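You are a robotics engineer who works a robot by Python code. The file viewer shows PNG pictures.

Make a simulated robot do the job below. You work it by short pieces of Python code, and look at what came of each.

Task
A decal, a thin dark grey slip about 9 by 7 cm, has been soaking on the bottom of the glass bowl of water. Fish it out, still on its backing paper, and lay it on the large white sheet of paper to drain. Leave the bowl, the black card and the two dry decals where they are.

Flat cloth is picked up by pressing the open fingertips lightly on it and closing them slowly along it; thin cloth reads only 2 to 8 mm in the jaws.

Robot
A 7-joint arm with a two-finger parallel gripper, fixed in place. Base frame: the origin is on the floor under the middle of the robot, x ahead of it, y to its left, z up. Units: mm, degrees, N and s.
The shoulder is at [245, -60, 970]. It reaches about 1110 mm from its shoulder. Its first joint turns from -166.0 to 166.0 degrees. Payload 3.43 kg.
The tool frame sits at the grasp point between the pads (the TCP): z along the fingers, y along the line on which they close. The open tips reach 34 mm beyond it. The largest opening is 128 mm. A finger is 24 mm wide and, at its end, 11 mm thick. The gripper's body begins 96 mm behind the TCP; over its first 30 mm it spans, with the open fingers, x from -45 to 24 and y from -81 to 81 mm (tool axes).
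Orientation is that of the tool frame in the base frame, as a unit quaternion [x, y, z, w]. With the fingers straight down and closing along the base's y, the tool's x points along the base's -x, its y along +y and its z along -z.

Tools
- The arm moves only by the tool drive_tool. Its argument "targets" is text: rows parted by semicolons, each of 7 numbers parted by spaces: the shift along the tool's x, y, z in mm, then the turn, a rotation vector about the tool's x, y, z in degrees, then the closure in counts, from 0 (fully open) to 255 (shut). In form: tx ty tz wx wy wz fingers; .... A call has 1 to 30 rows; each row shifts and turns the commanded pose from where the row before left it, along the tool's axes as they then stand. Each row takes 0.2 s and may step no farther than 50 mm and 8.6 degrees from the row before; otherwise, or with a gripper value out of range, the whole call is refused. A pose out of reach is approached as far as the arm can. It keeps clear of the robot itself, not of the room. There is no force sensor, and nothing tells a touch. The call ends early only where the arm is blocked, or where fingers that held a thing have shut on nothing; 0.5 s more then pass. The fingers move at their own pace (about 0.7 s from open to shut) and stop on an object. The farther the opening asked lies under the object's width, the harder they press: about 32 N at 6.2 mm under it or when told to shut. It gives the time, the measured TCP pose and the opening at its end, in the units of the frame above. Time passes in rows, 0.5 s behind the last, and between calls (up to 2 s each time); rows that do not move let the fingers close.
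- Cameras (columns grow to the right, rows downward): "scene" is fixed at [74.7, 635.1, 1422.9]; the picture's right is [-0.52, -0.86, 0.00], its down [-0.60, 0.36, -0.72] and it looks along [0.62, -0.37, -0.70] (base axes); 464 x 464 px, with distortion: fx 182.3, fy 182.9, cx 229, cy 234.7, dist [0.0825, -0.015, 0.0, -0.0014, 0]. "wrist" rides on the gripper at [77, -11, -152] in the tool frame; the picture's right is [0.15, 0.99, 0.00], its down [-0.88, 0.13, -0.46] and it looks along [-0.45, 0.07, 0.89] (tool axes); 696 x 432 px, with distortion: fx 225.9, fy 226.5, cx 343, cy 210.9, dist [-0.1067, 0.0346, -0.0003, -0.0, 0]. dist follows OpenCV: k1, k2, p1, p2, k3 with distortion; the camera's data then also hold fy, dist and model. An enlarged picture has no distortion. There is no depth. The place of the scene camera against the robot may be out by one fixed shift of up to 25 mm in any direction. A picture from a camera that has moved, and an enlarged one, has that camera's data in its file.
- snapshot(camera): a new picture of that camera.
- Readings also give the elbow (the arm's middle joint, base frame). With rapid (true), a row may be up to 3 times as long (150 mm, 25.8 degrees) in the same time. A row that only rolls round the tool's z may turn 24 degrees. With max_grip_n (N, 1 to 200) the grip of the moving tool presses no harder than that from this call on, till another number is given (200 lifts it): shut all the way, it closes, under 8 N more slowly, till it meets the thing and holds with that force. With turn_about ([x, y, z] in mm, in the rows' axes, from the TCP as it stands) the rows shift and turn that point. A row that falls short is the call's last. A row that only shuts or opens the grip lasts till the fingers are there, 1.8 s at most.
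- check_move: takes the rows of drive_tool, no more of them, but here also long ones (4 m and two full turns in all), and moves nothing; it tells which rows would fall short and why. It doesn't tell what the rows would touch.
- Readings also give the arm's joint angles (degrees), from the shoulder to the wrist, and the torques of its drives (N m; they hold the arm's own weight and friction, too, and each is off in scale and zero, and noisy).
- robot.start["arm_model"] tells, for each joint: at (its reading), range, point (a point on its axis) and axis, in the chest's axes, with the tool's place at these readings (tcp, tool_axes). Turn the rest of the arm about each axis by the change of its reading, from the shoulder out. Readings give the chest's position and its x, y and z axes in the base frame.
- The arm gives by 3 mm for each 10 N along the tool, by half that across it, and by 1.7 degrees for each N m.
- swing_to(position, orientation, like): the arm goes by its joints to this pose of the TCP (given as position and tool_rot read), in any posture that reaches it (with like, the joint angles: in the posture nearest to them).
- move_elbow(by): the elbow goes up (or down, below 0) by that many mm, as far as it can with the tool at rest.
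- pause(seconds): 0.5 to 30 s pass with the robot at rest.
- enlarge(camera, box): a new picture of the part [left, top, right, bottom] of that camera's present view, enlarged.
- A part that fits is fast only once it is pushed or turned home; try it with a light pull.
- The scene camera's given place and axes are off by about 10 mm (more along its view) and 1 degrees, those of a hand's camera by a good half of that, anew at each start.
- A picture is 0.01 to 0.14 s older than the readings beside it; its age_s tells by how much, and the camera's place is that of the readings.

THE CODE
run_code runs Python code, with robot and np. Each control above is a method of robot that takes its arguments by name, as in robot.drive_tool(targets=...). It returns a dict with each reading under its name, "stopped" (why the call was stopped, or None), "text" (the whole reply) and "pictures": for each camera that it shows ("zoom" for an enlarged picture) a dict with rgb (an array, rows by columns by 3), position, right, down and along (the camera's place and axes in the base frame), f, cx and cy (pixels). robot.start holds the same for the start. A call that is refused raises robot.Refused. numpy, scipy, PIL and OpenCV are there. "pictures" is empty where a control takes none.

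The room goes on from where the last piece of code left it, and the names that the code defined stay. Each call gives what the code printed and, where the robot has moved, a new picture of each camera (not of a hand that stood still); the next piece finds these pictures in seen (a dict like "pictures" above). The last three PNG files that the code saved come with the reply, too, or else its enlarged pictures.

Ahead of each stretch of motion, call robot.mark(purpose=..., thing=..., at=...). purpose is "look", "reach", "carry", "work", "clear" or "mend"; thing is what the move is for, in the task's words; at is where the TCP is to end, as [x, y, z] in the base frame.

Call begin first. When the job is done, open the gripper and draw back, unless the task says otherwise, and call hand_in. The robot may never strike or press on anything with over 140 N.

Request:
begin()

```text
The code runs in /workdir/runs/start0.
clock: 0.0
position: [538.2, 100.4, 1029.2]
tool_rot: [0.001, 1.0, 0.0, 0.0]
gripper_width: 127.8
joint angles: [-33.3, -13.2, -2.2, 128.7, 2.1, 63.9, 29.3]
joint torques: [0.09, -7.19, 0.26, -11.1, -0.05, -0.14, 0.27]
elbow: [194.7, -96.4, 1422.5]
chest position: [258.3, -0.7, 966.5]
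chest axes: [[0.9999, -0.0003, -0.0137], [0.0003, 1.0, 0.0], [0.0137, 0.0, 0.9999]]
at 0 s; pictures: scene, wrist
```

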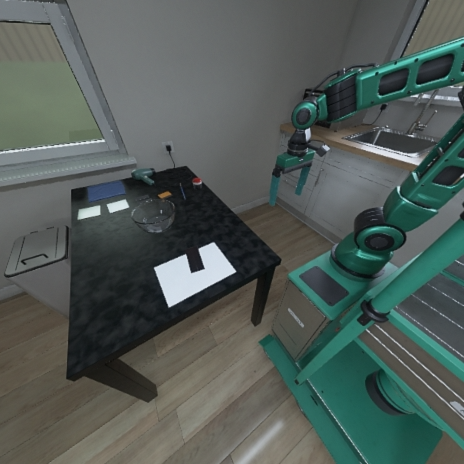

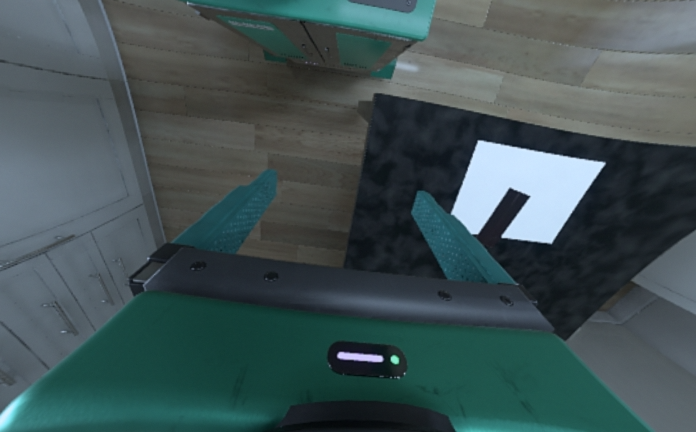

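```python
print(robot.start.keys())
print(robot.start['text'])
print(robot.start['arm_model'])
for k,v in robot.start['pictures'].items():
    print(k,{a:b for a,b in v.items() if a!='rgb'})
r=robot.enlarge(camera='scene',box=[60,150,290,380])
r2=robot.enlarge(camera='scene',box=[115,175,195,255])
r3=robot.enlarge(camera='scene',box=[140,215,250,325])
```

```text
dict_keys(['stopped', 'text', 'clock', 'position', 'tool_rot', 'gripper_width', 'joint angles', 'joint torques', 'elbow', 'chest position', 'chest axes', 'pictures', 'arm_model'])
clock: 0.0
position: [538.2, 100.4, 1029.2]
tool_rot: [0.001, 1.0, 0.0, 0.0]
gripper_width: 127.8
joint angles: [-33.3, -13.2, -2.2, 128.7, 2.1, 63.9, 29.3]
joint torques: [0.09, -7.19, 0.26, -11.1, -0.05, -0.14, 0.27]
elbow: [194.7, -96.4, 1422.5]
chest position: [258.3, -0.7, 966.5]
chest axes: [[0.9999, -0.0003, -0.0137], [0.0003, 1.0, 0.0], [0.0137, 0.0, 0.9999]]
{'at': [-33.28, -13.23, -2.21, 128.69, 2.07, 63.88, 29.3], 'range': [[-164.0, 164.0], [-84.0, 118.0], [-147.0, 147.0], [2.0, 147.0], [-84.0, 84.0], [-115.0, 115.0], [-172.0, 172.0]], 'point': [[-11.2, -60.0, -146.5], [-13.3, -60.0, 3.5], [-41.3, -77.2, 136.2], [-72.1, -96.5, 455.9], [189.7, 61.9, 360.1], [258.3, 99.7, 323.9], [260.1, 99.7, 254.0]], 'axis': [[0.0137, 0.0, -0.9999], [-0.5486, 0.836, -0.0075], [-0.2046, -0.1256, 0.9708], [-0.517, 0.856, 0.0017], [-0.3598, -0.2155, -0.9078], [-0.4886, 0.8724, -0.0134], [0.0269, -0.0003, -0.9996]], 'slides': [False, False, False, False, False, False, False], 'tcp': [265.0, 99.6, 73.0], 'tool_axes': [[-0.9996, 0.0007, -0.0269], [0.0007, 1.0, -0.0003], [0.0269, -0.0003, -0.9996]]}
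scene {'position': array([  74.7,  635.1, 1422.9]), 'right': array([-0.5167, -0.8562,  0.    ]), 'down': array([-0.5952,  0.3592, -0.7188]), 'along': array([ 0.6154, -0.3714, -0.6952]), 'f': 182.3, 'cx': 229.0, 'cy': 234.7, 'fy': 182.9, 'dist': array([ 0.0825, -0.015 ,  0.    , -0.0014,  0.    ]), 'model': 'radial', 'age_s': 0.057}
wrist {'position': array([ 460.1,   87.9, 1179.8]), 'right': array([-1.453e-01,  9.894e-01, -8.000e-04]), 'down': array([0.8812, 0.1297, 0.4544]), 'along': array([ 0.4497,  0.0653, -0.8907]), 'f': 225.9, 'cx': 343.0, 'cy': 210.9, 'fy': 226.5, 'dist': array([-0.1067,  0.0346, -0.0003, -0.    ,  0.    ]), 'model': 'radial', 'age_s': 0.03}
at 0 s; pictures: 002_zoom.png, 003_zoom.png, 004_zoom.png
```

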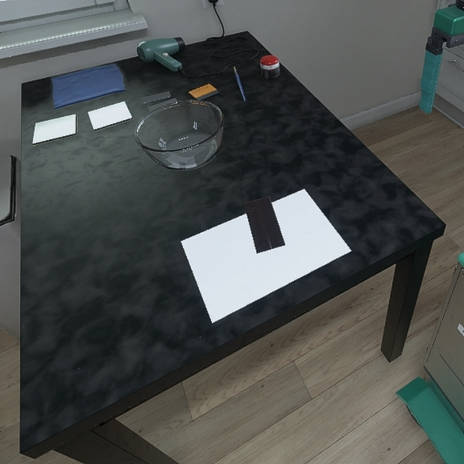

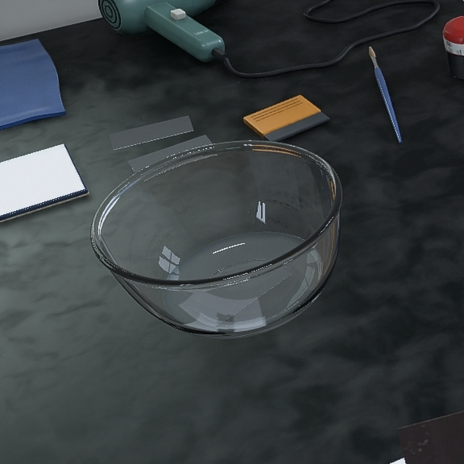

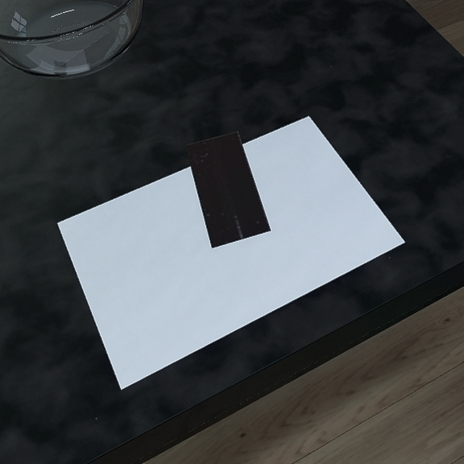

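```python
import cv2
from PIL import Image
from scipy.spatial.transform import Rotation as Rot
def ray(p,u,v):
    fx=p['f'];fy=p.get('fy',fx)
    K=np.array([[fx,0,p['cx']],[0,fy,p['cy']],[0,0,1.]])
    d=p.get('dist',None)
    d=np.zeros(5) if d is None else np.array(d,float)
    x,y=cv2.undistortPointsIter(np.array([[[u,v]]],float),K,d,None,None,(3,100,1e-9))[0,0]
    w=x*np.array(p['right'])+y*np.array(p['down'])+np.array(p['along'])
    return np.array(p['position'],float),w/np.linalg.norm(w)
def onz(p,u,v,z):
    o,w=ray(p,u,v);return o+w*(z-o[2])/w[2]
def proj(p,X):
    X=np.atleast_2d(np.array(X,float))-np.array(p['position'])
    M=np.array([p['right'],p['down'],p['along']])
    Xc=X@M.T
    fx=p['f'];fy=p.get('fy',fx)
    K=np.array([[fx,0,p['cx']],[0,fy,p['cy']],[0,0,1.]])
    d=p.get('dist',None)
    d=np.zeros(5) if d is None else np.array(d,float)
    return cv2.projectPoints(Xc,np.zeros(3),np.zeros(3),K,d)[0][:,0]
def tri(obs):
    A=np.zeros((3,3));b=np.zeros(3);R=[]
    for p,u,v in obs:
        o,w=ray(p,u,v);M=np.eye(3)-np.outer(w,w);A+=M;b+=M@o;R.append((o,M))
    X=np.linalg.solve(A,b)
    return X,[np.linalg.norm(M@(X-o)) for o,M in R]
def info(p): return {a:b for a,b in p.items() if a!='rgb'}
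zs_paper=r3['pictures']['zoom'];zs_bowl=r2['pictures']['zoom'];zs_all=r['pictures']['zoom']
print(info(zs_paper))
zw=robot.enlarge(camera='wrist',box=[430,115,630,275])['pictures']['zoom']
print(info(zw),zw['rgb'].shape)
zb=robot.enlarge(camera='scene',box=[128,190,180,242])['pictures']['zoom']
def save(p,name,s=2,gain=1.0,gamma=1.0):
    a=p['rgb'] if isinstance(p,dict) else p
    a=np.clip(((a/255.)*gain),0,1)**gamma*255
    Image.fromarray(a.astype(np.uint8)).resize((int(a.shape[1]*s),int(a.shape[0]*s)),Image.LANCZOS).save(name)
save(zw,'a.png',1);save(zb,'b.png',2,1.6)
```

```text
{'position': array([  74.7,  635.1, 1422.9]), 'right': array([-0.5167, -0.8562,  0.    ]), 'down': array([-0.5952,  0.3592, -0.7188]), 'along': array([ 0.6154, -0.3714, -0.6952]), 'f': 782.3, 'cx': 373.9, 'cy': 84.5, 'age_s': 0.057}
{'position': array([ 460.1,   87.9, 1179.8]), 'right': array([-1.453e-01,  9.894e-01, -8.000e-04]), 'down': array([0.8812, 0.1297, 0.4544]), 'along': array([ 0.4497,  0.0653, -0.8907]), 'f': 569.3, 'cx': -155.7, 'cy': 259.4, 'age_s': 0.03} (434, 696, 3)
at 0 s; pictures: a.png, b.png
```

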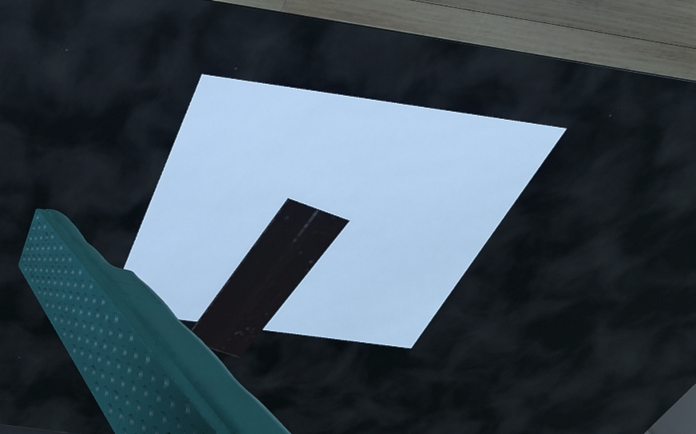

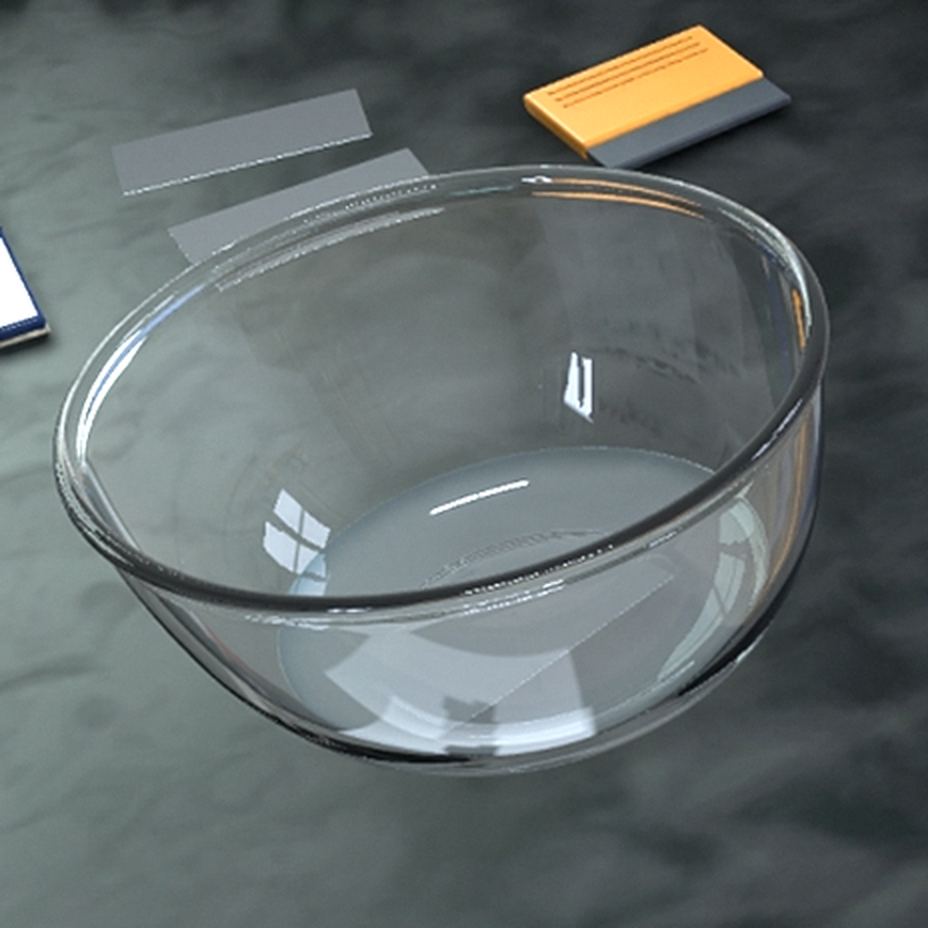

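```python
pairs={'near_right':((405,241),(202,74)),'near_left':((121,389),(566,128)),'far_left':((57.5,223),(412,348)),'card_nr':((270.5,231),(288,198)),'card_nl':((212,247.5),(349,220))}
for k,(a,b) in pairs.items():
    print(k,tri([(zs_paper,*a),(zw,*b)]))
for z in (700,720,740,760):
    P=[onz(zs_paper,*a,z) for a in [(405,241),(121,389),(57.5,223),(309,116)]]
    print(z,np.round(P),[round(np.linalg.norm(P[i]-P[i-1])) for i in range(4)])
    P=[onz(zw,*a,z) for a in [(202,74),(566,128),(412,348)]]
    print(z,np.round(P),[round(np.linalg.norm(P[i]-P[i-1])) for i in range(3)])
```

```text
near_right (array([481.18667836, 361.76094497, 727.0111485 ]), [np.float64(11.489843808266217), np.float64(11.489843808266215)])
near_left (array([480.63682685, 670.88429959, 722.39914609]), [np.float64(9.42897306470715), np.float64(9.428973064707185)])
far_left (array([694.16203509, 669.62917045, 727.40452648]), [np.float64(8.791240554224721), np.float64(8.791240554224796)])
card_nr (array([566.89613293, 476.90549087, 726.27653374]), [np.float64(10.275473790597133), np.float64(10.275473790597147)])
card_nl (array([578.90666918, 538.7865772 , 726.36283615]), [np.float64(9.39721469682336), np.float64(9.397214696823324)])
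700 [[485. 348. 700.]
 [483. 669. 700.]
 [707. 669. 700.]
 [708. 350. 700.]] [223, 321, 224, 319]
700 [[493. 386. 700.]
 [490. 709. 700.]
 [718. 715. 700.]] [399, 323, 229]
720 [[473. 356. 720.]
 [472. 668. 720.]
 [689. 668. 720.]
 [690. 358. 720.]] [217, 312, 217, 310]
720 [[492. 373. 720.]
 [489. 683. 720.]
 [708. 688. 720.]] [382, 310, 219]
740 [[462. 364. 740.]
 [460. 667. 740.]
 [672. 667. 740.]
 [673. 365. 740.]] [211, 303, 211, 302]
740 [[490. 361. 740.]
 [488. 657. 740.]
 [697. 662. 740.]] [366, 296, 209]
760 [[451. 372. 760.]
 [449. 666. 760.]
 [654. 666. 760.]
 [655. 373. 760.]] [205, 294, 205, 293]
760 [[489. 348. 760.]
 [486. 631. 760.]
 [686. 636. 760.]] [349, 283, 200]
at 0 s; pictures: none, as the robot has not moved
```

```python
from scipy.optimize import least_squares
def circ(P):
    P=np.array(P)[:,:2];A=np.c_[2*P,np.ones(len(P))];s=np.linalg.lstsq(A,(P**2).sum(1),rcond=None)[0]
    r=np.sqrt(s[2]+s[0]**2+s[1]**2);return np.round(s[:2],1),round(r,1),round(np.std(np.linalg.norm(P-s[:2],axis=1)),2)
rim=np.array([(62,450),(100,350),(200,270),(330,205),(450,177),(560,172),(680,190),(780,245),(820,330),(790,420),(700,495),(600,545),(480,585),(350,603),(220,595),(110,545)])/2
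for z in (800,820,840,860,880):
    print(z,circ([onz(zb,*a,z) for a in rim]))
wat=np.array([(280,640),(300,570),(380,505),(480,462),(600,447),(700,465),(750,520),(740,600),(680,680),(600,725),(480,755),(350,740),(300,700)])/2
for z in (750,760,770,780):
    print(z,circ([onz(zb,*a,z) for a in wat]))
for a in [(672,575),(470,720),(625,530)]:
    print(onz(zb,a[0]/2,a[1]/2,755))
for a in [(112,147),(356,90),(372,134),(124,193)]:
    print(onz(zb,a[0]/2,a[1]/2,750))
# robot's fingers in the scene camera
zf=robot.enlarge(camera='scene',box=[250,135,330,215])['pictures']['zoom']
p0=np.array(robot.start['position'])
print(proj(zf,[p0+[0,69,-34],p0+[0,-69,-34]])*2)
save(zf,'a.png',2)
```

```text
800 (array([1008.7,  563.8]), np.float64(112.6), np.float64(1.33))
820 (array([978.7, 566.1]), np.float64(109.0), np.float64(1.29))
840 (array([948.7, 568.4]), np.float64(105.4), np.float64(1.24))
860 (array([918.7, 570.7]), np.float64(101.7), np.float64(1.2))
880 (array([888.7, 573. ]), np.float64(98.1), np.float64(1.16))
750 (array([955.5, 569.4]), np.float64(73.2), np.float64(1.56))
760 (array([942.4, 570.4]), np.float64(72.2), np.float64(1.54))
770 (array([929.3, 571.3]), np.float64(71.1), np.float64(1.51))
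780 (array([916.3, 572.3]), np.float64(70.0), np.float64(1.49))
[932.86558727 526.9308046  755.        ]
[898.2834756  599.14614662 755.        ]
[962.31427775 532.92003892 755.        ]
[1285.54889712  627.82200701  750.        ]
[1278.60256333  541.16104462  750.        ]
[1244.87197564  543.5770138   750.        ]
[1251.85048797  630.21382868  750.        ]
[[211.35136683 765.72779948]
 [498.95198361 657.59602312]]
at 0 s; pictures: a.png
```

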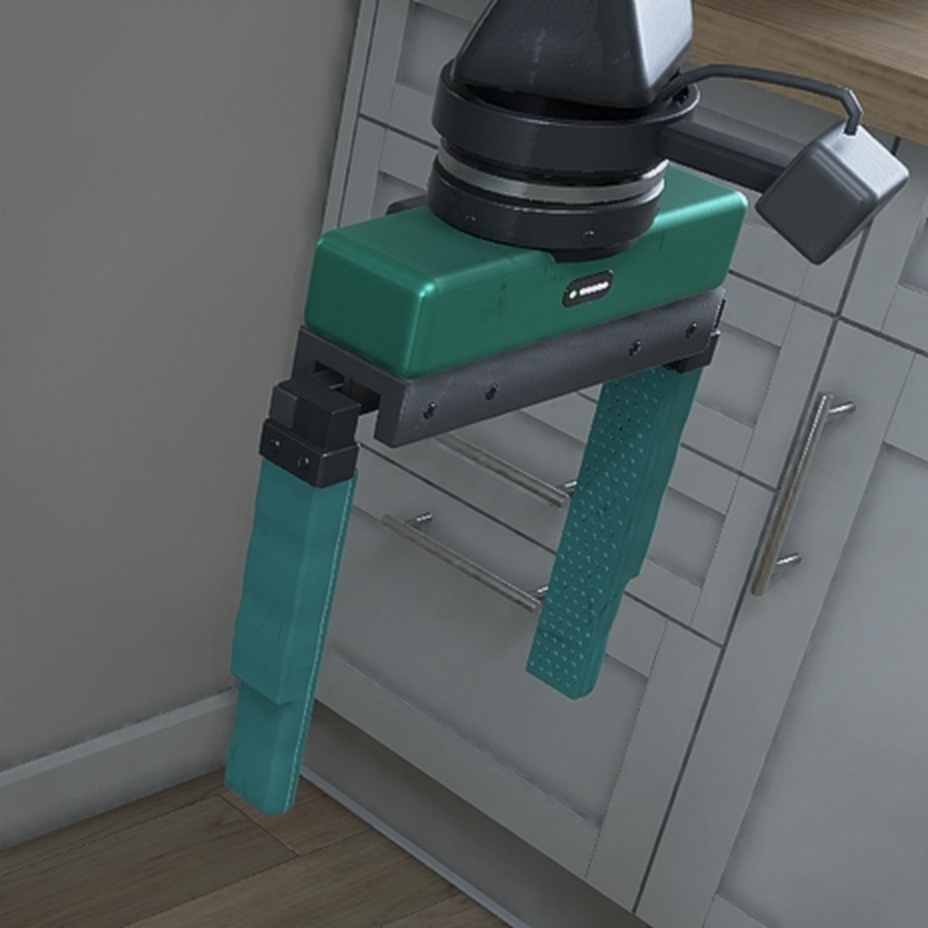

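```python
from scipy.spatial.transform import Slerp
def toolR(az,tilt,roll=0):
    # fingers lean outward (toward azimuth az) by tilt; tool x points back, y horizontal
    R0=Rot.from_matrix(np.diag([-1.,1,-1]))
    return Rot.from_euler('z',az,degrees=True)*Rot.from_euler('y',-tilt,degrees=True)*R0*Rot.from_euler('z',roll,degrees=True)
def rel(p,R,p2,R2,g):
    t=R.inv().apply(np.array(p2,float)-p);w=(R.inv()*R2).as_rotvec(degrees=True)
    return ' '.join('%.3f'%x for x in [*t,*w])+' %d'%round(g)
P=np.array(robot.start['position'],float);Q=Rot.from_quat(robot.start['tool_rot'])
print(toolR(42,20).as_matrix().round(2))
for tilt in (0,10,15,20,25,30):
    R2=toolR(42,tilt);tip=np.array([945,575,752.]);p2=tip-R2.apply([0,0,34])
    c=robot.check_move(targets=rel(P,Q,p2+[0,0,130],R2,0)+';'+rel(p2+[0,0,130],R2,p2,R2,0))
    print(tilt,c['text'])
```

```text
[[-0.7  -0.67  0.25]
 [-0.63  0.74  0.23]
 [-0.34 -0.   -0.94]]
0 would fall short: row 1, 2 (row 1: the arm is stretched; short by 110.0 mm and 7.0 degrees; no clear posture reaches the last pose from here)
10 would fall short: row 1, 2 (row 1: the arm is stretched; short by 60.0 mm and 4.0 degrees; no clear posture reaches the last pose from here; it does with the tool turned by [20.0, -22.0, 0.0] degrees about the base axes)
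15 would fall short: row 1, 2 (row 1: the arm is stretched; short by 31.0 mm and 2.0 degrees; no clear posture reaches the last pose from here; it does with the tool turned by [29.0, -2.0, 6.0] degrees about the base axes)
20 every row is in reach
25 every row is in reach
30 every row is in reach
at 0 s; pictures: scene, wrist
```

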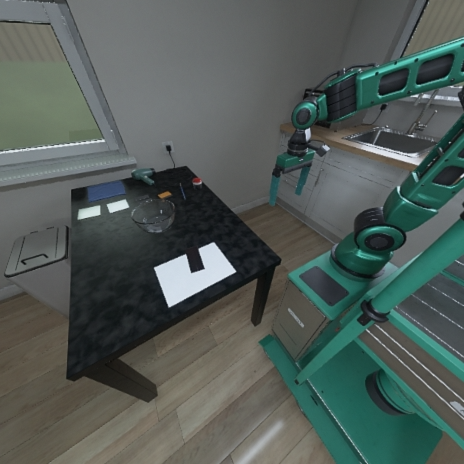

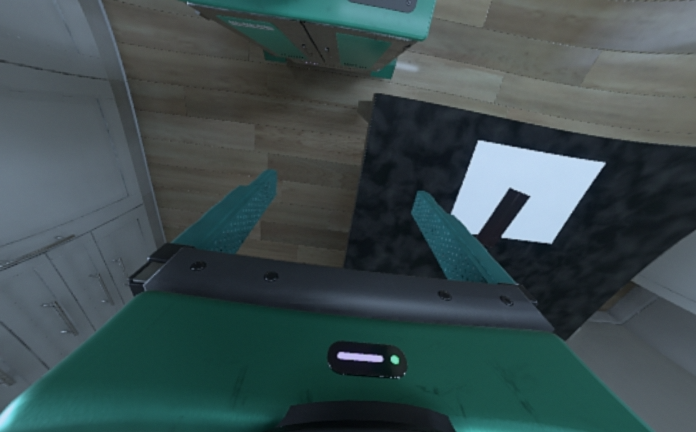

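```python
G=0
LOG=[]
def rows_to(p,R,g,p2,R2,g2,n=None,vmax=42,wmax=7.5,ease=True):
    p2=np.array(p2,float)
    d=np.linalg.norm(p2-p);a=np.degrees((R.inv()*R2).magnitude())
    k=1.5 if ease else 1
    if n is None: n=max(2,int(np.ceil(k*max(d/vmax,a/wmax))))
    sl=Slerp([0,1],Rot.concatenate([R,R2]));out=[]
    for i in range(1,n+1):
        t=i/n;s=t*t*(3-2*t) if ease else t
        out.append((p+(p2-p)*s,sl(s),g+(g2-g)*t))
    return out
def text(way):
    p,R=P,Q;rows=[]
    for p2,R2,g in way:
        rows.append(rel(p,R,p2,R2,g));p,R=np.array(p2,float),R2
    return ';'.join(rows)
def run(way,**kw):
    global P,Q,G
    res=robot.drive_tool(targets=text(way),**kw)
    P,Q,G=np.array(way[-1][0],float),way[-1][1],way[-1][2]
    LOG.append(res)
    print(res['text'])
    print('cmd',P.round(1),'err',(np.array(res['position'])-P).round(1),'rot err',(Q.inv()*Rot.from_quat(res['tool_rot'])).as_rotvec(degrees=True).round(2))
    return res
Rg=toolR(28,22)
tip0=np.array([945,575,752.])
pre=tip0-Rg.apply([0,0,34+170])
s=0.68
mid=P+(pre-P)*s;Rm=Slerp([0,1],Rot.concatenate([Q,Rg]))(0.8)
way=rows_to(P,Q,0,mid,Rm,130)
print(robot.check_move(targets=text(way+[(pre,Rg,130),(tip0-Rg.apply([0,0,34]),Rg,130)]))['text'])
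robot.mark(purpose='reach',thing='decal in the glass bowl',at=[float(x) for x in mid.round()])
m1=run(way)
```

```text
every row is in reach
clock: 4.0
position: [767.6, 396.8, 969.0]
tool_rot: [-0.192, 0.969, 0.038, 0.148]
gripper_width: 63.1
joint angles: [-43.4, 25.4, 3.1, 91.6, 11.3, 45.4, 14.3]
joint torques: [-0.58, -27.03, 0.21, -10.72, 0.16, -0.44, 0.25]
elbow: [410.8, 100.6, 1366.1]
joints allow a turn about the tool's z of: [190.0, -230.0]
chest position: [258.3, -0.6, 966.5]
chest axes: [[0.9999, -0.0002, -0.0137], [0.0002, 1.0, 0.0], [0.0137, 0.0, 0.9999]]
cmd [768.9 398.7 969.3] err [-1.3 -1.9 -0.3] rot err [-0.14  0.09 -0.12]
at 4 s; pictures: scene, wrist
```

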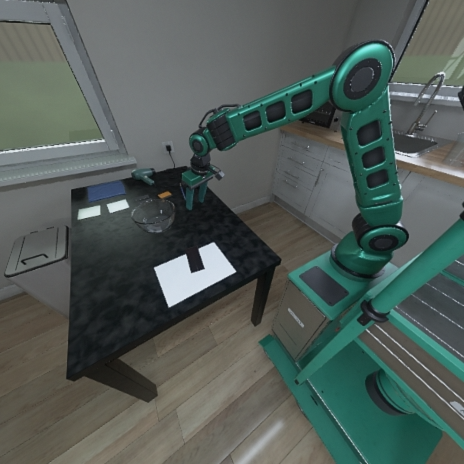

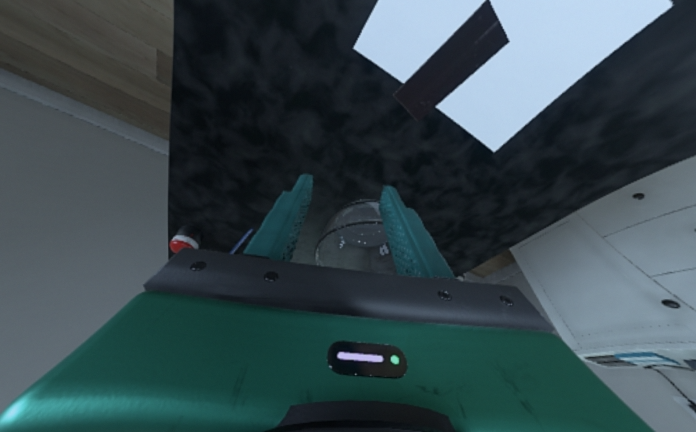

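```python
def Z(cam,box): return robot.enlarge(camera=cam,box=box)['pictures']['zoom']
w1=robot.snapshot(camera='wrist');print(w1['text'])
w1p=w1['pictures']['wrist']
w1_bowl=Z('wrist',[270,165,440,271]);w1_paper=Z('wrist',[340,0,690,217])
s1_f=Z('scene',[165,155,230,220])
save(w1_bowl,'a.png',2,1.6);save(w1_paper,'b.png',2);save(s1_f,'c.png',2,1.3)
print(info(w1_bowl),info(w1_paper))
```

```text
taken
{'position': array([ 664.1,  338.6, 1091.1]), 'right': array([-0.5083,  0.8608, -0.0285]), 'down': array([0.6025, 0.379 , 0.7025]), 'along': array([ 0.6154,  0.3399, -0.7112]), 'f': 903.5, 'cx': 297.3, 'cy': 187.6, 'age_s': 0.032} {'position': array([ 664.1,  338.6, 1091.1]), 'right': array([-0.5083,  0.8608, -0.0285]), 'down': array([0.6025, 0.379 , 0.7025]), 'along': array([ 0.6154,  0.3399, -0.7112]), 'f': 416.9, 'cx': 15.6, 'cy': 421.9, 'age_s': 0.032}
at 4 s; pictures: a.png, b.png, c.png
```

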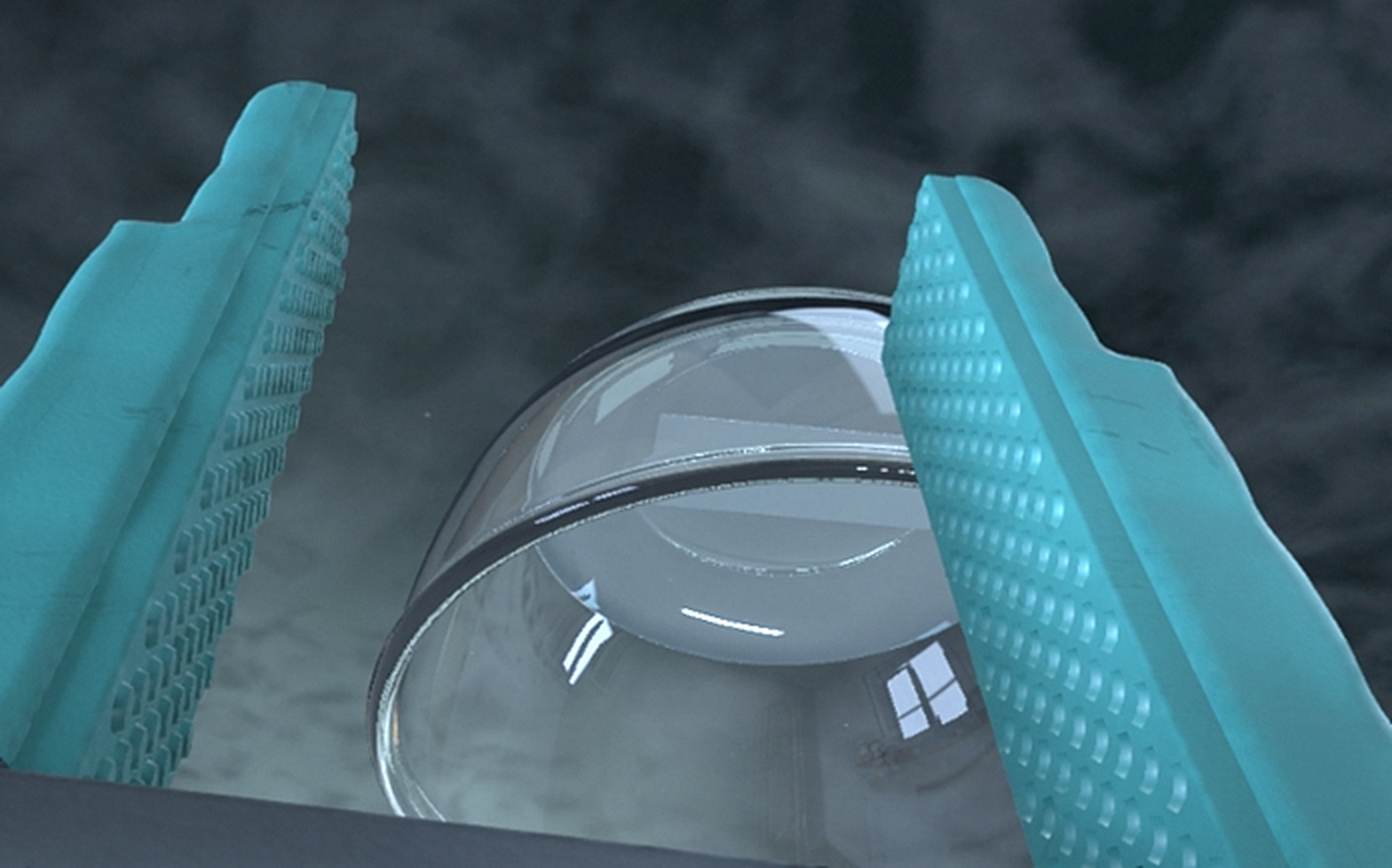

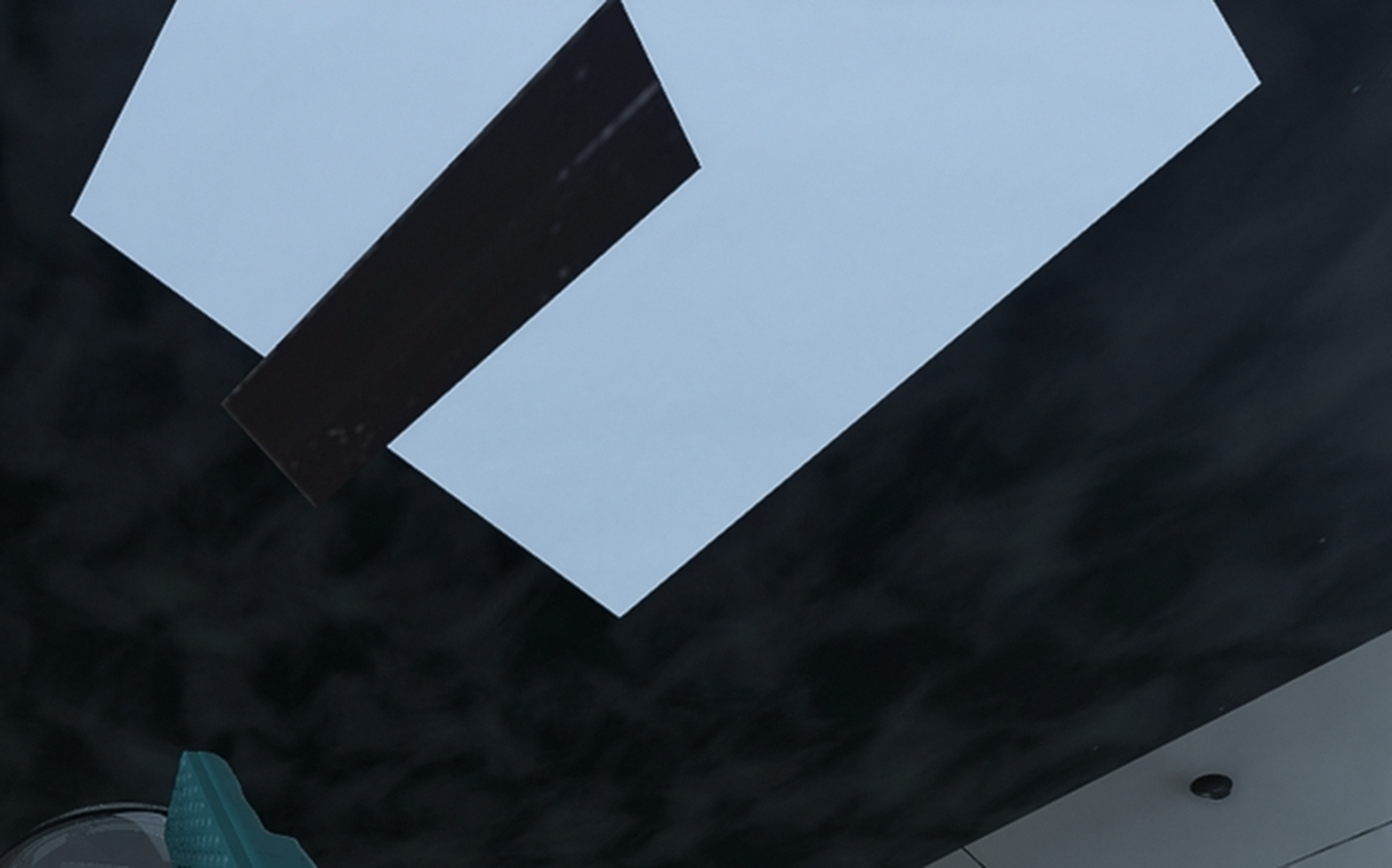

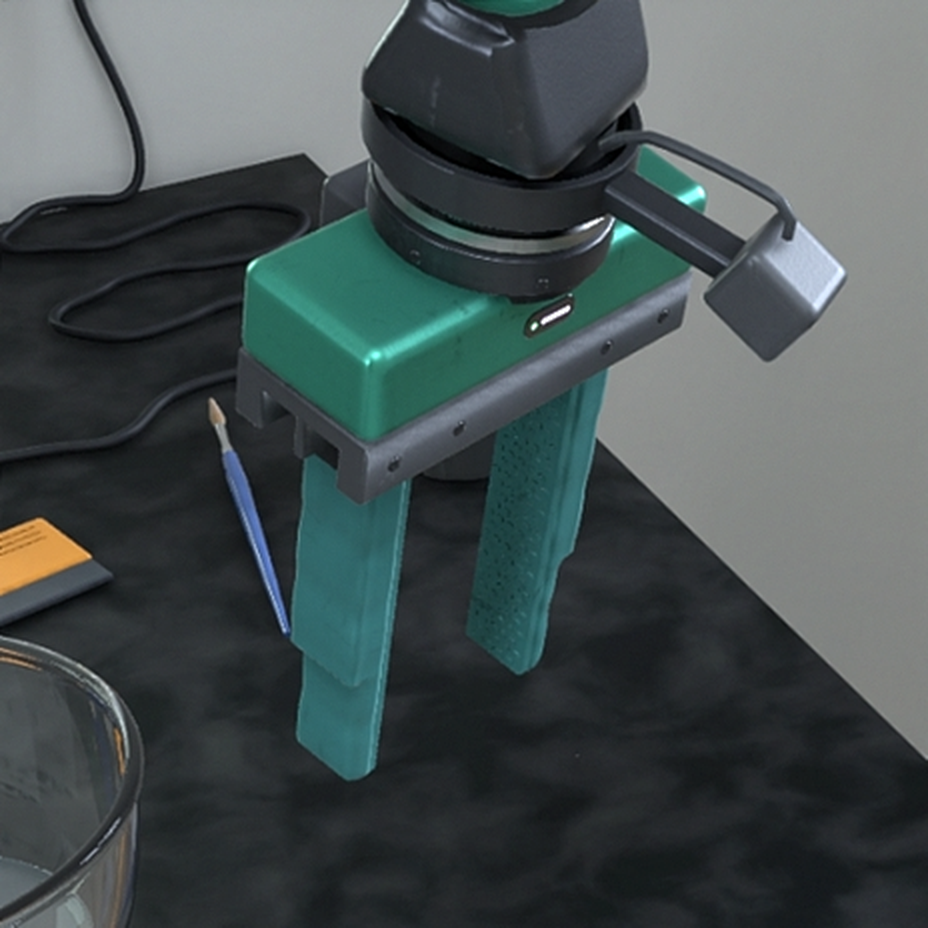

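```python
for k,a,b in [('nl',(566,128),(1260,83)),('fl',(412,348),(620,617)),('card_nl',(349,220),(701,167)),('card_x',(263,330),(387,446))]:
    print(k,tri([(zw,*a),(w1_paper,b[0]/2,b[1]/2)]))
for z in (735,740,745,750):
    Pp=[onz(w1_paper,a[0]/2,a[1]/2,z) for a in [(1260,83),(620,617),(71,214)]]
    print(z,np.round(Pp),[round(np.linalg.norm(Pp[i]-Pp[i-1]),1) for i in range(3)])
rim1=np.array([(400,812),(378,740),(390,660),(430,595),(500,543),(600,502),(700,478),(800,468),(900,472)])/2
for z in (820,830,840,850,860): print(z,circ([onz(w1_bowl,*a,z) for a in rim1]))
wat1=np.array([(540,550),(580,605),(680,650),(780,665),(880,652),(955,622),(530,480),(570,405),(680,335),(800,312)])/2
for z in (750,760,770): print(z,circ([onz(w1_bowl,*a,z) for a in wat1]))
for a in [(661,414),(900,435),(655,505),(925,529)]: print(onz(w1_bowl,a[0]/2,a[1]/2,750))
pm=np.array(m1['position']);Rm_=Rot.from_quat(m1['tool_rot'])
print(proj(w1_bowl,[pm+Rm_.apply([x,y,34]) for x in (12,-12) for y in (-31.5,31.5)])*2)
print(proj(s1_f,[pm+Rm_.apply([x,y,34]) for x in (12,-12) for y in (-31.5,31.5)])*2)
```

```text
nl (array([488.25392481, 663.30041557, 733.95723061]), [np.float64(1.0244930128019065), np.float64(1.0244930128019838)])
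fl (array([698.9142351 , 664.40840679, 737.01820585]), [np.float64(1.4036378428211145), np.float64(1.403637842821349)])
card_nl (array([586.15349017, 537.76369382, 733.88079719]), [np.float64(1.035674083429535), np.float64(1.0356740834295346)])
card_x (array([700.35994346, 515.45649083, 737.41386914]), [np.float64(1.2363908462838415), np.float64(1.2363908462837667)])
735 [[490. 661. 735.]
 [700. 665. 735.]
 [703. 366. 735.]] [np.float64(364.5), np.float64(210.3), np.float64(299.0)]
740 [[492. 657. 740.]
 [699. 660. 740.]
 [703. 365. 740.]] [np.float64(359.4), np.float64(207.4), np.float64(294.8)]
745 [[494. 652. 745.]
 [699. 656. 745.]
 [702. 365. 745.]] [np.float64(354.2), np.float64(204.4), np.float64(290.6)]
750 [[497. 648. 750.]
 [698. 651. 750.]
 [701. 365. 750.]] [np.float64(349.1), np.float64(201.5), np.float64(286.4)]
820 (array([991.4, 584.8]), np.float64(111.9), np.float64(0.63))
830 (array([979.3, 575.7]), np.float64(107.7), np.float64(0.61))
840 (array([967.2, 566.7]), np.float64(103.6), np.float64(0.59))
850 (array([955.1, 557.6]), np.float64(99.5), np.float64(0.56))
860 (array([943.1, 548.5]), np.float64(95.4), np.float64(0.54))
750 (array([975.2, 575.5]), np.float64(74.7), np.float64(0.64))
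760 (array([966.1, 568.6]), np.float64(72.5), np.float64(0.62))
770 (array([957. , 561.7]), np.float64(70.3), np.float64(0.6))
[962.38693869 524.36002976 750.        ]
[934.62474414 583.7648062  750.        ]
[994.88881639 542.68392078 750.        ]
[962.14664838 613.69061354 750.        ]
[[328.7935593   80.0119737 ]
 [905.41424074 161.59628517]
 [311.81020125 282.93124194]
 [858.756857   356.22840301]]
[[506.36762072 644.56282675]
 [370.83769861 731.44713216]
 [453.54162058 603.18215205]
 [316.4440412  687.74102296]]
at 4 s; pictures: none, as the robot has not moved
```

```python
for az in (25,32):
  for tilt in (22,24,26,28,30):
    R2=toolR(az,tilt);tip=np.array([970,577,740.]);p2=tip-R2.apply([10,0,34]);p1=p2-R2.apply([0,0,130])
    c=robot.check_move(targets=text([(p1,R2,130),(p2,R2,130),(p2+[0,0,150],R2,130)]))
    print(az,tilt,c['text'])
```

```text
25 22 would fall short: row 2, 3 (row 2: the arm is stretched; short by 16.0 mm and 0.0 degrees; no clear posture reaches the last pose from here; it does with the tool turned by [27.0, -11.0, 8.0] degrees about the base axes)
25 24 would fall short: row 3 (row 3: the arm is stretched; short by 88.0 mm and 0.0 degrees; no clear posture reaches the last pose from here; it does with the tool turned by [27.0, -11.0, 9.0] degrees about the base axes)
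25 26 would fall short: row 3 (row 3: the arm is stretched; short by 27.0 mm and 0.0 degrees; no clear posture reaches the last pose from here; it does with the tool turned by [26.0, -11.0, 9.0] degrees about the base axes)
25 28 every row is in reach
25 30 every row is in reach
32 22 would fall short: row 2, 3 (row 2: the arm is stretched; short by 7.0 mm and 0.0 degrees; no clear posture reaches the last pose from here; it does with the tool turned by [28.0, -8.0, 8.0] degrees about the base axes)
32 24 would fall short: row 3 (row 3: the arm is stretched; short by 63.0 mm and 0.0 degrees; no clear posture reaches the last pose from here; it does with the tool turned by [28.0, -8.0, 9.0] degrees about the base axes)
32 26 would fall short: row 3 (row 3: the arm is stretched; short by 10.0 mm and 0.0 degrees; no clear posture reaches the last pose from here; it does with the tool turned by [27.0, -8.0, 9.0] degrees about the base axes)
32 28 every row is in reach
32 30 every row is in reach
at 4 s; pictures: scene, wrist
```

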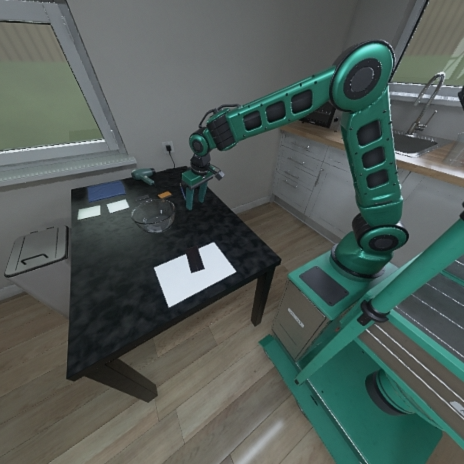

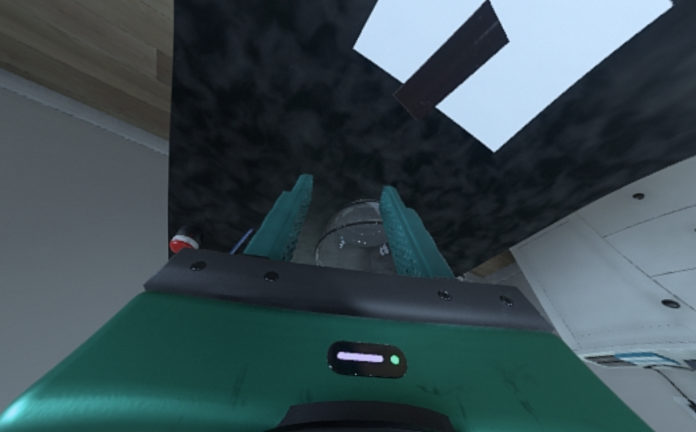

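```python
Rg=toolR(26,25.5)
tip0=np.array([969,576,741.])
TIP=np.array([10,0,34.])
grasp=tip0-Rg.apply(TIP)
pre=grasp-Rg.apply([0,0,122])
way=rows_to(P,Q,G,pre,Rg,130)
print(robot.check_move(targets=text(way+[(grasp,Rg,130)]))['text'])
robot.mark(purpose='reach',thing='decal in the glass bowl',at=[float(x) for x in pre.round()])
m2=run(way)
w2_bowl=Z('wrist',[240,105,460,242]);w2_dec=Z('wrist',[290,130,406,202])
s2_f=Z('scene',[125,165,195,235])
save(w2_bowl,'a.png',2,1.5);save(w2_dec,'b.png',2,1.5);save(s2_f,'c.png',2,1.3)
```

```text
every row is in reach
clock: 6.1
position: [915.8, 549.0, 886.1]
tool_rot: [-0.219, 0.951, 0.049, 0.211]
gripper_width: 63.1
joint angles: [-47.1, 54.8, -1.5, 51.7, 12.0, 48.6, 9.7]
joint torques: [-0.61, -39.66, -0.66, -12.03, 0.09, -0.75, 0.28]
elbow: [511.7, 232.0, 1197.8]
joints allow a turn about the tool's z of: [210.0, -250.0]
chest position: [258.4, -0.6, 966.4]
chest axes: [[0.9999, -0.0002, -0.0138], [0.0002, 1.0, -0.0001], [0.0138, 0.0001, 0.9999]]
cmd [916.7 550.5 886.1] err [-0.9 -1.5 -0. ] rot err [-0.02  0.47  0.07]
at 6 s; pictures: scene, wrist, a.png, b.png, c.png
```

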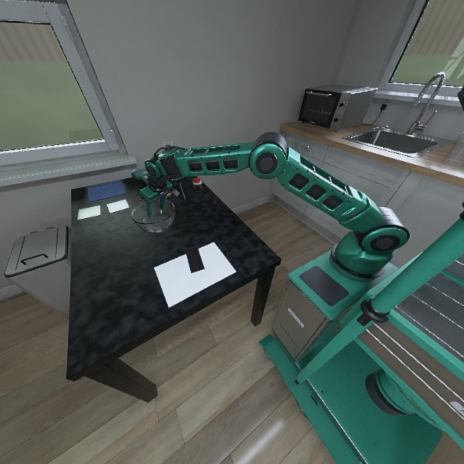

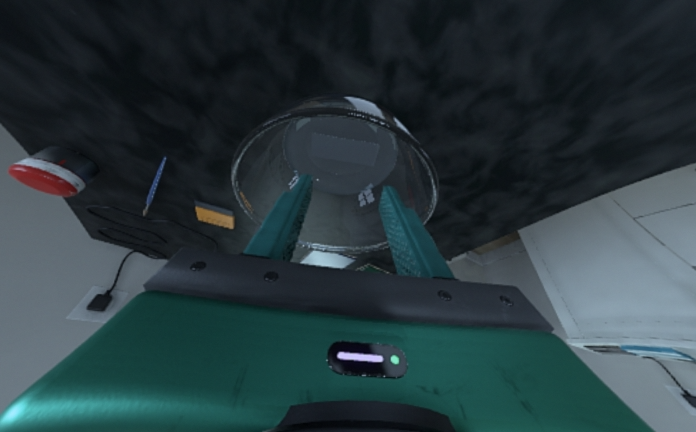

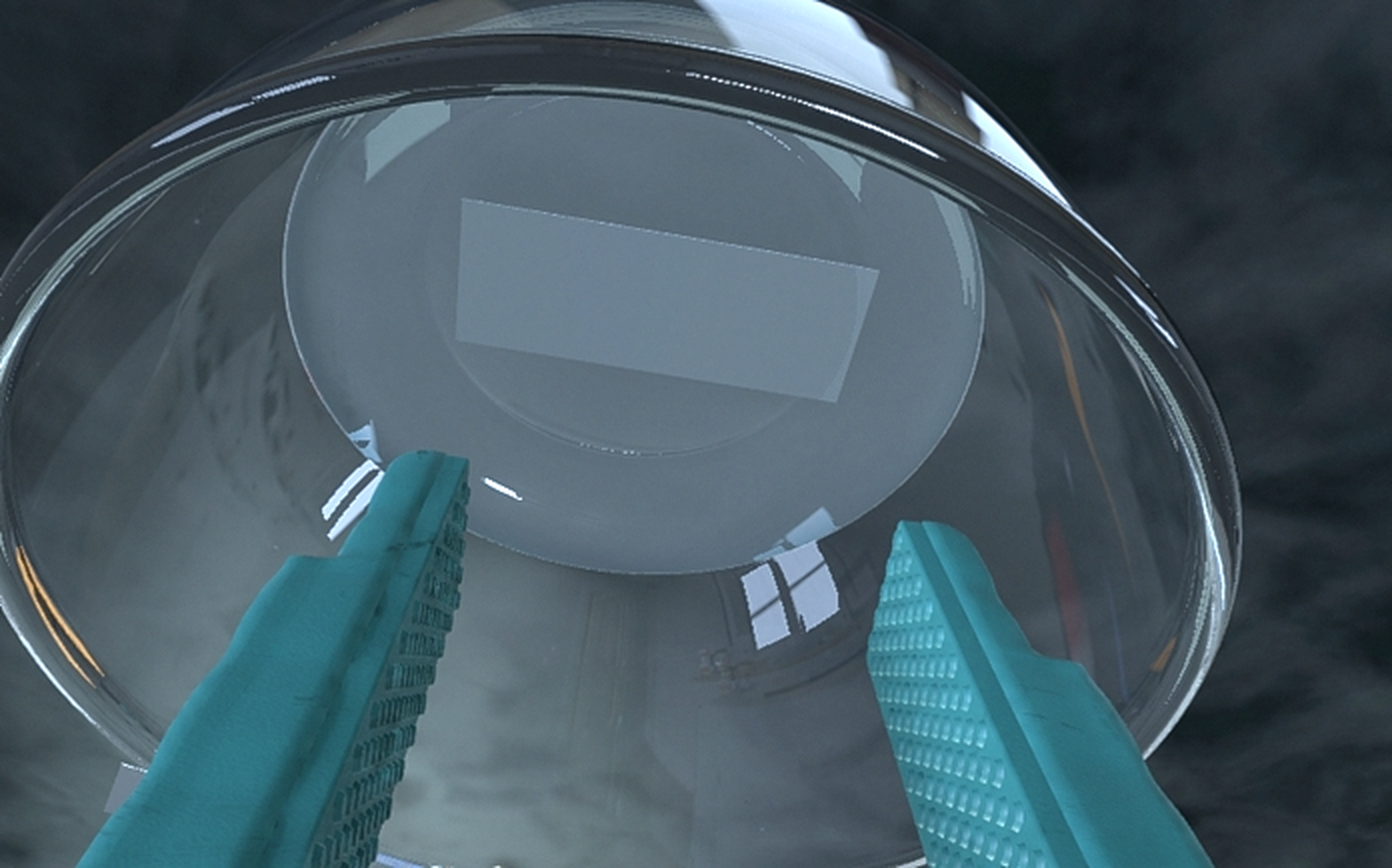

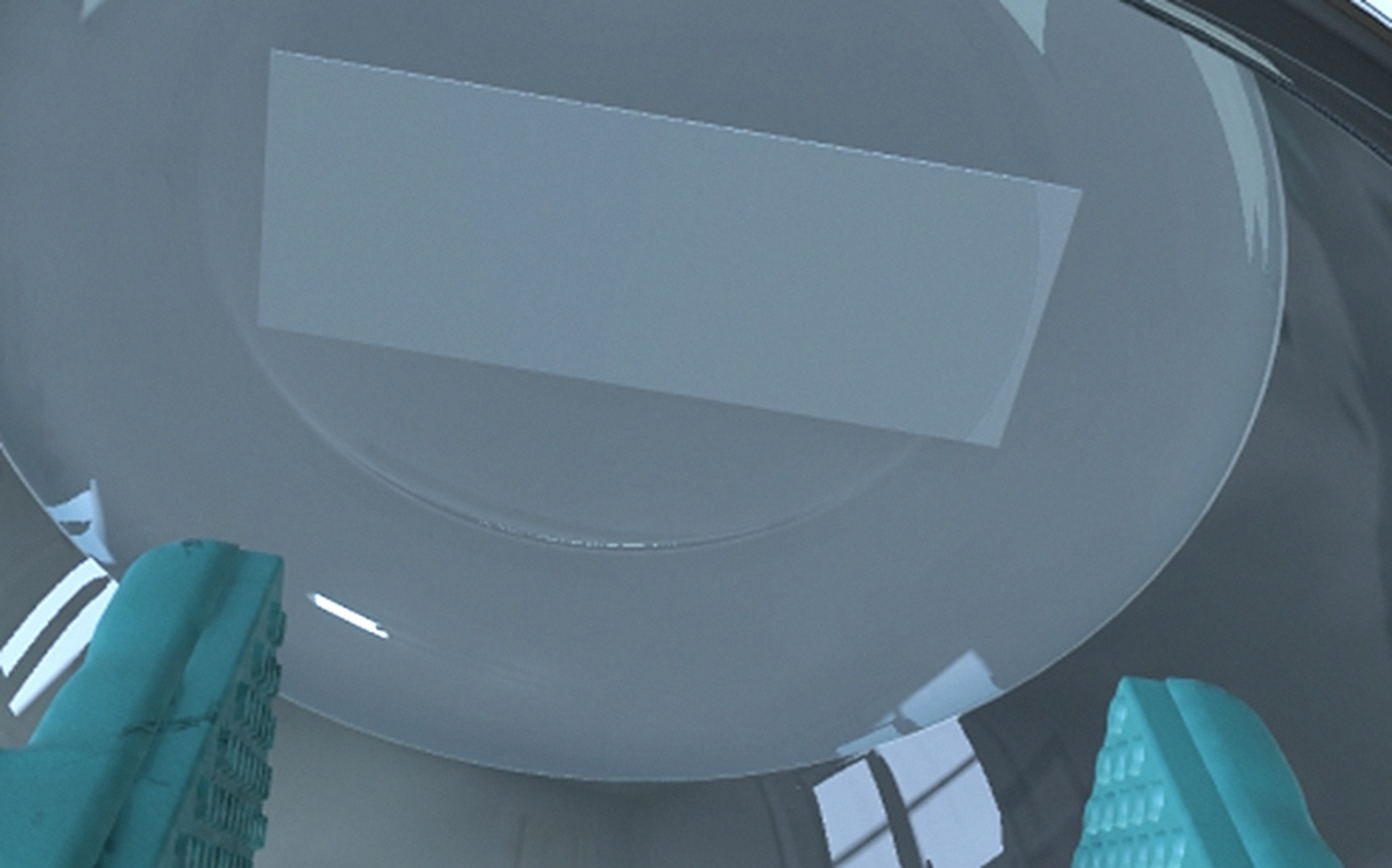

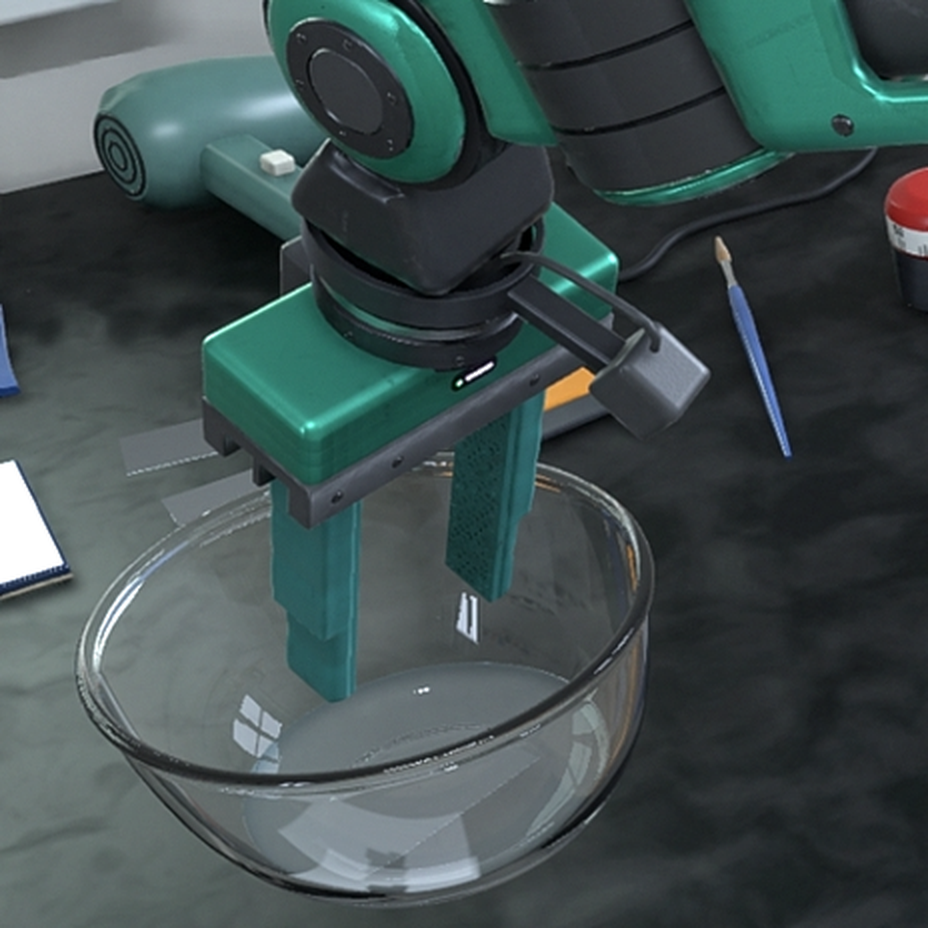

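```python
dec2=np.array([(272,49),(1082,190),(999,447),(258,325)])/2
for z in (736,740,745,750):
    D=np.array([onz(w2_dec,*a,z) for a in dec2]);print(z,D.mean(0).round(1),[round(np.linalg.norm(D[i]-D[i-1]),1) for i in range(4)],np.degrees(np.arctan2(*(D[1]-D[0])[1::-1])))
print(tri([(w2_dec,*dec2[0]),(w1_bowl,661/2,414/2)]))
ring=np.array([(200,200),(215,285),(262,372),(370,467),(490,525),(620,547),(750,528),(900,455),(1000,390),(1040,250)])/2
for z in (736,740,745): print(z,circ([onz(w2_dec,*a,z) for a in ring[:8]]))
wat2=np.array([(325,130),(283,250),(305,370),(350,435),(500,548),(640,574),(720,568),(860,513),(950,410),(984,300),(970,220)])/2
for z in (750,755,760): print(z,circ([onz(w2_bowl,*a,z) for a in wat2]),circ([onz(w1_bowl,*a,z) for a in wat1]))
w2_wide=Z('wrist',[130,70,450,269])
save(w2_wide,'a.png',2,1.5)
s2_d=Z('scene',[138,208,172,242]);save(s2_d,'b.png',2,1.8)
w2_e=Z('wrist',[350,135,390,160]);save(w2_e,'c.png',2,1.8)
```

```text
736 [968.  575.1 736. ] [np.float64(38.1), np.float64(91.0), np.float64(38.1), np.float64(91.6)] 114.48154894871912
740 [965.4 573.6 740. ] [np.float64(37.5), np.float64(89.6), np.float64(37.5), np.float64(90.2)] 114.48154894871924
745 [962.1 571.7 745. ] [np.float64(36.7), np.float64(87.8), np.float64(36.7), np.float64(88.4)] 114.48154894871921
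750 [958.8 569.8 750. ] [np.float64(36.0), np.float64(86.0), np.float64(36.0), np.float64(86.6)] 114.48154894871921
(array([957.89457487, 522.03580113, 754.45865258]), [np.float64(0.5090938740650353), np.float64(0.5090938740648295)])
736 (array([969.5, 568.9]), np.float64(47.1), np.float64(0.24))
740 (array([966.9, 567.5]), np.float64(46.4), np.float64(0.24))
745 (array([963.5, 565.8]), np.float64(45.4), np.float64(0.23))
750 (array([970.7, 569.5]), np.float64(75.4), np.float64(0.65)) (array([975.2, 575.5]), np.float64(74.7), np.float64(0.64))
755 (array([967.1, 567.6]), np.float64(73.8), np.float64(0.64)) (array([970.7, 572.1]), np.float64(73.6), np.float64(0.63))
760 (array([963.6, 565.8]), np.float64(72.2), np.float64(0.62)) (array([966.1, 568.6]), np.float64(72.5), np.float64(0.62))
at 6 s; pictures: a.png, b.png, c.png
```

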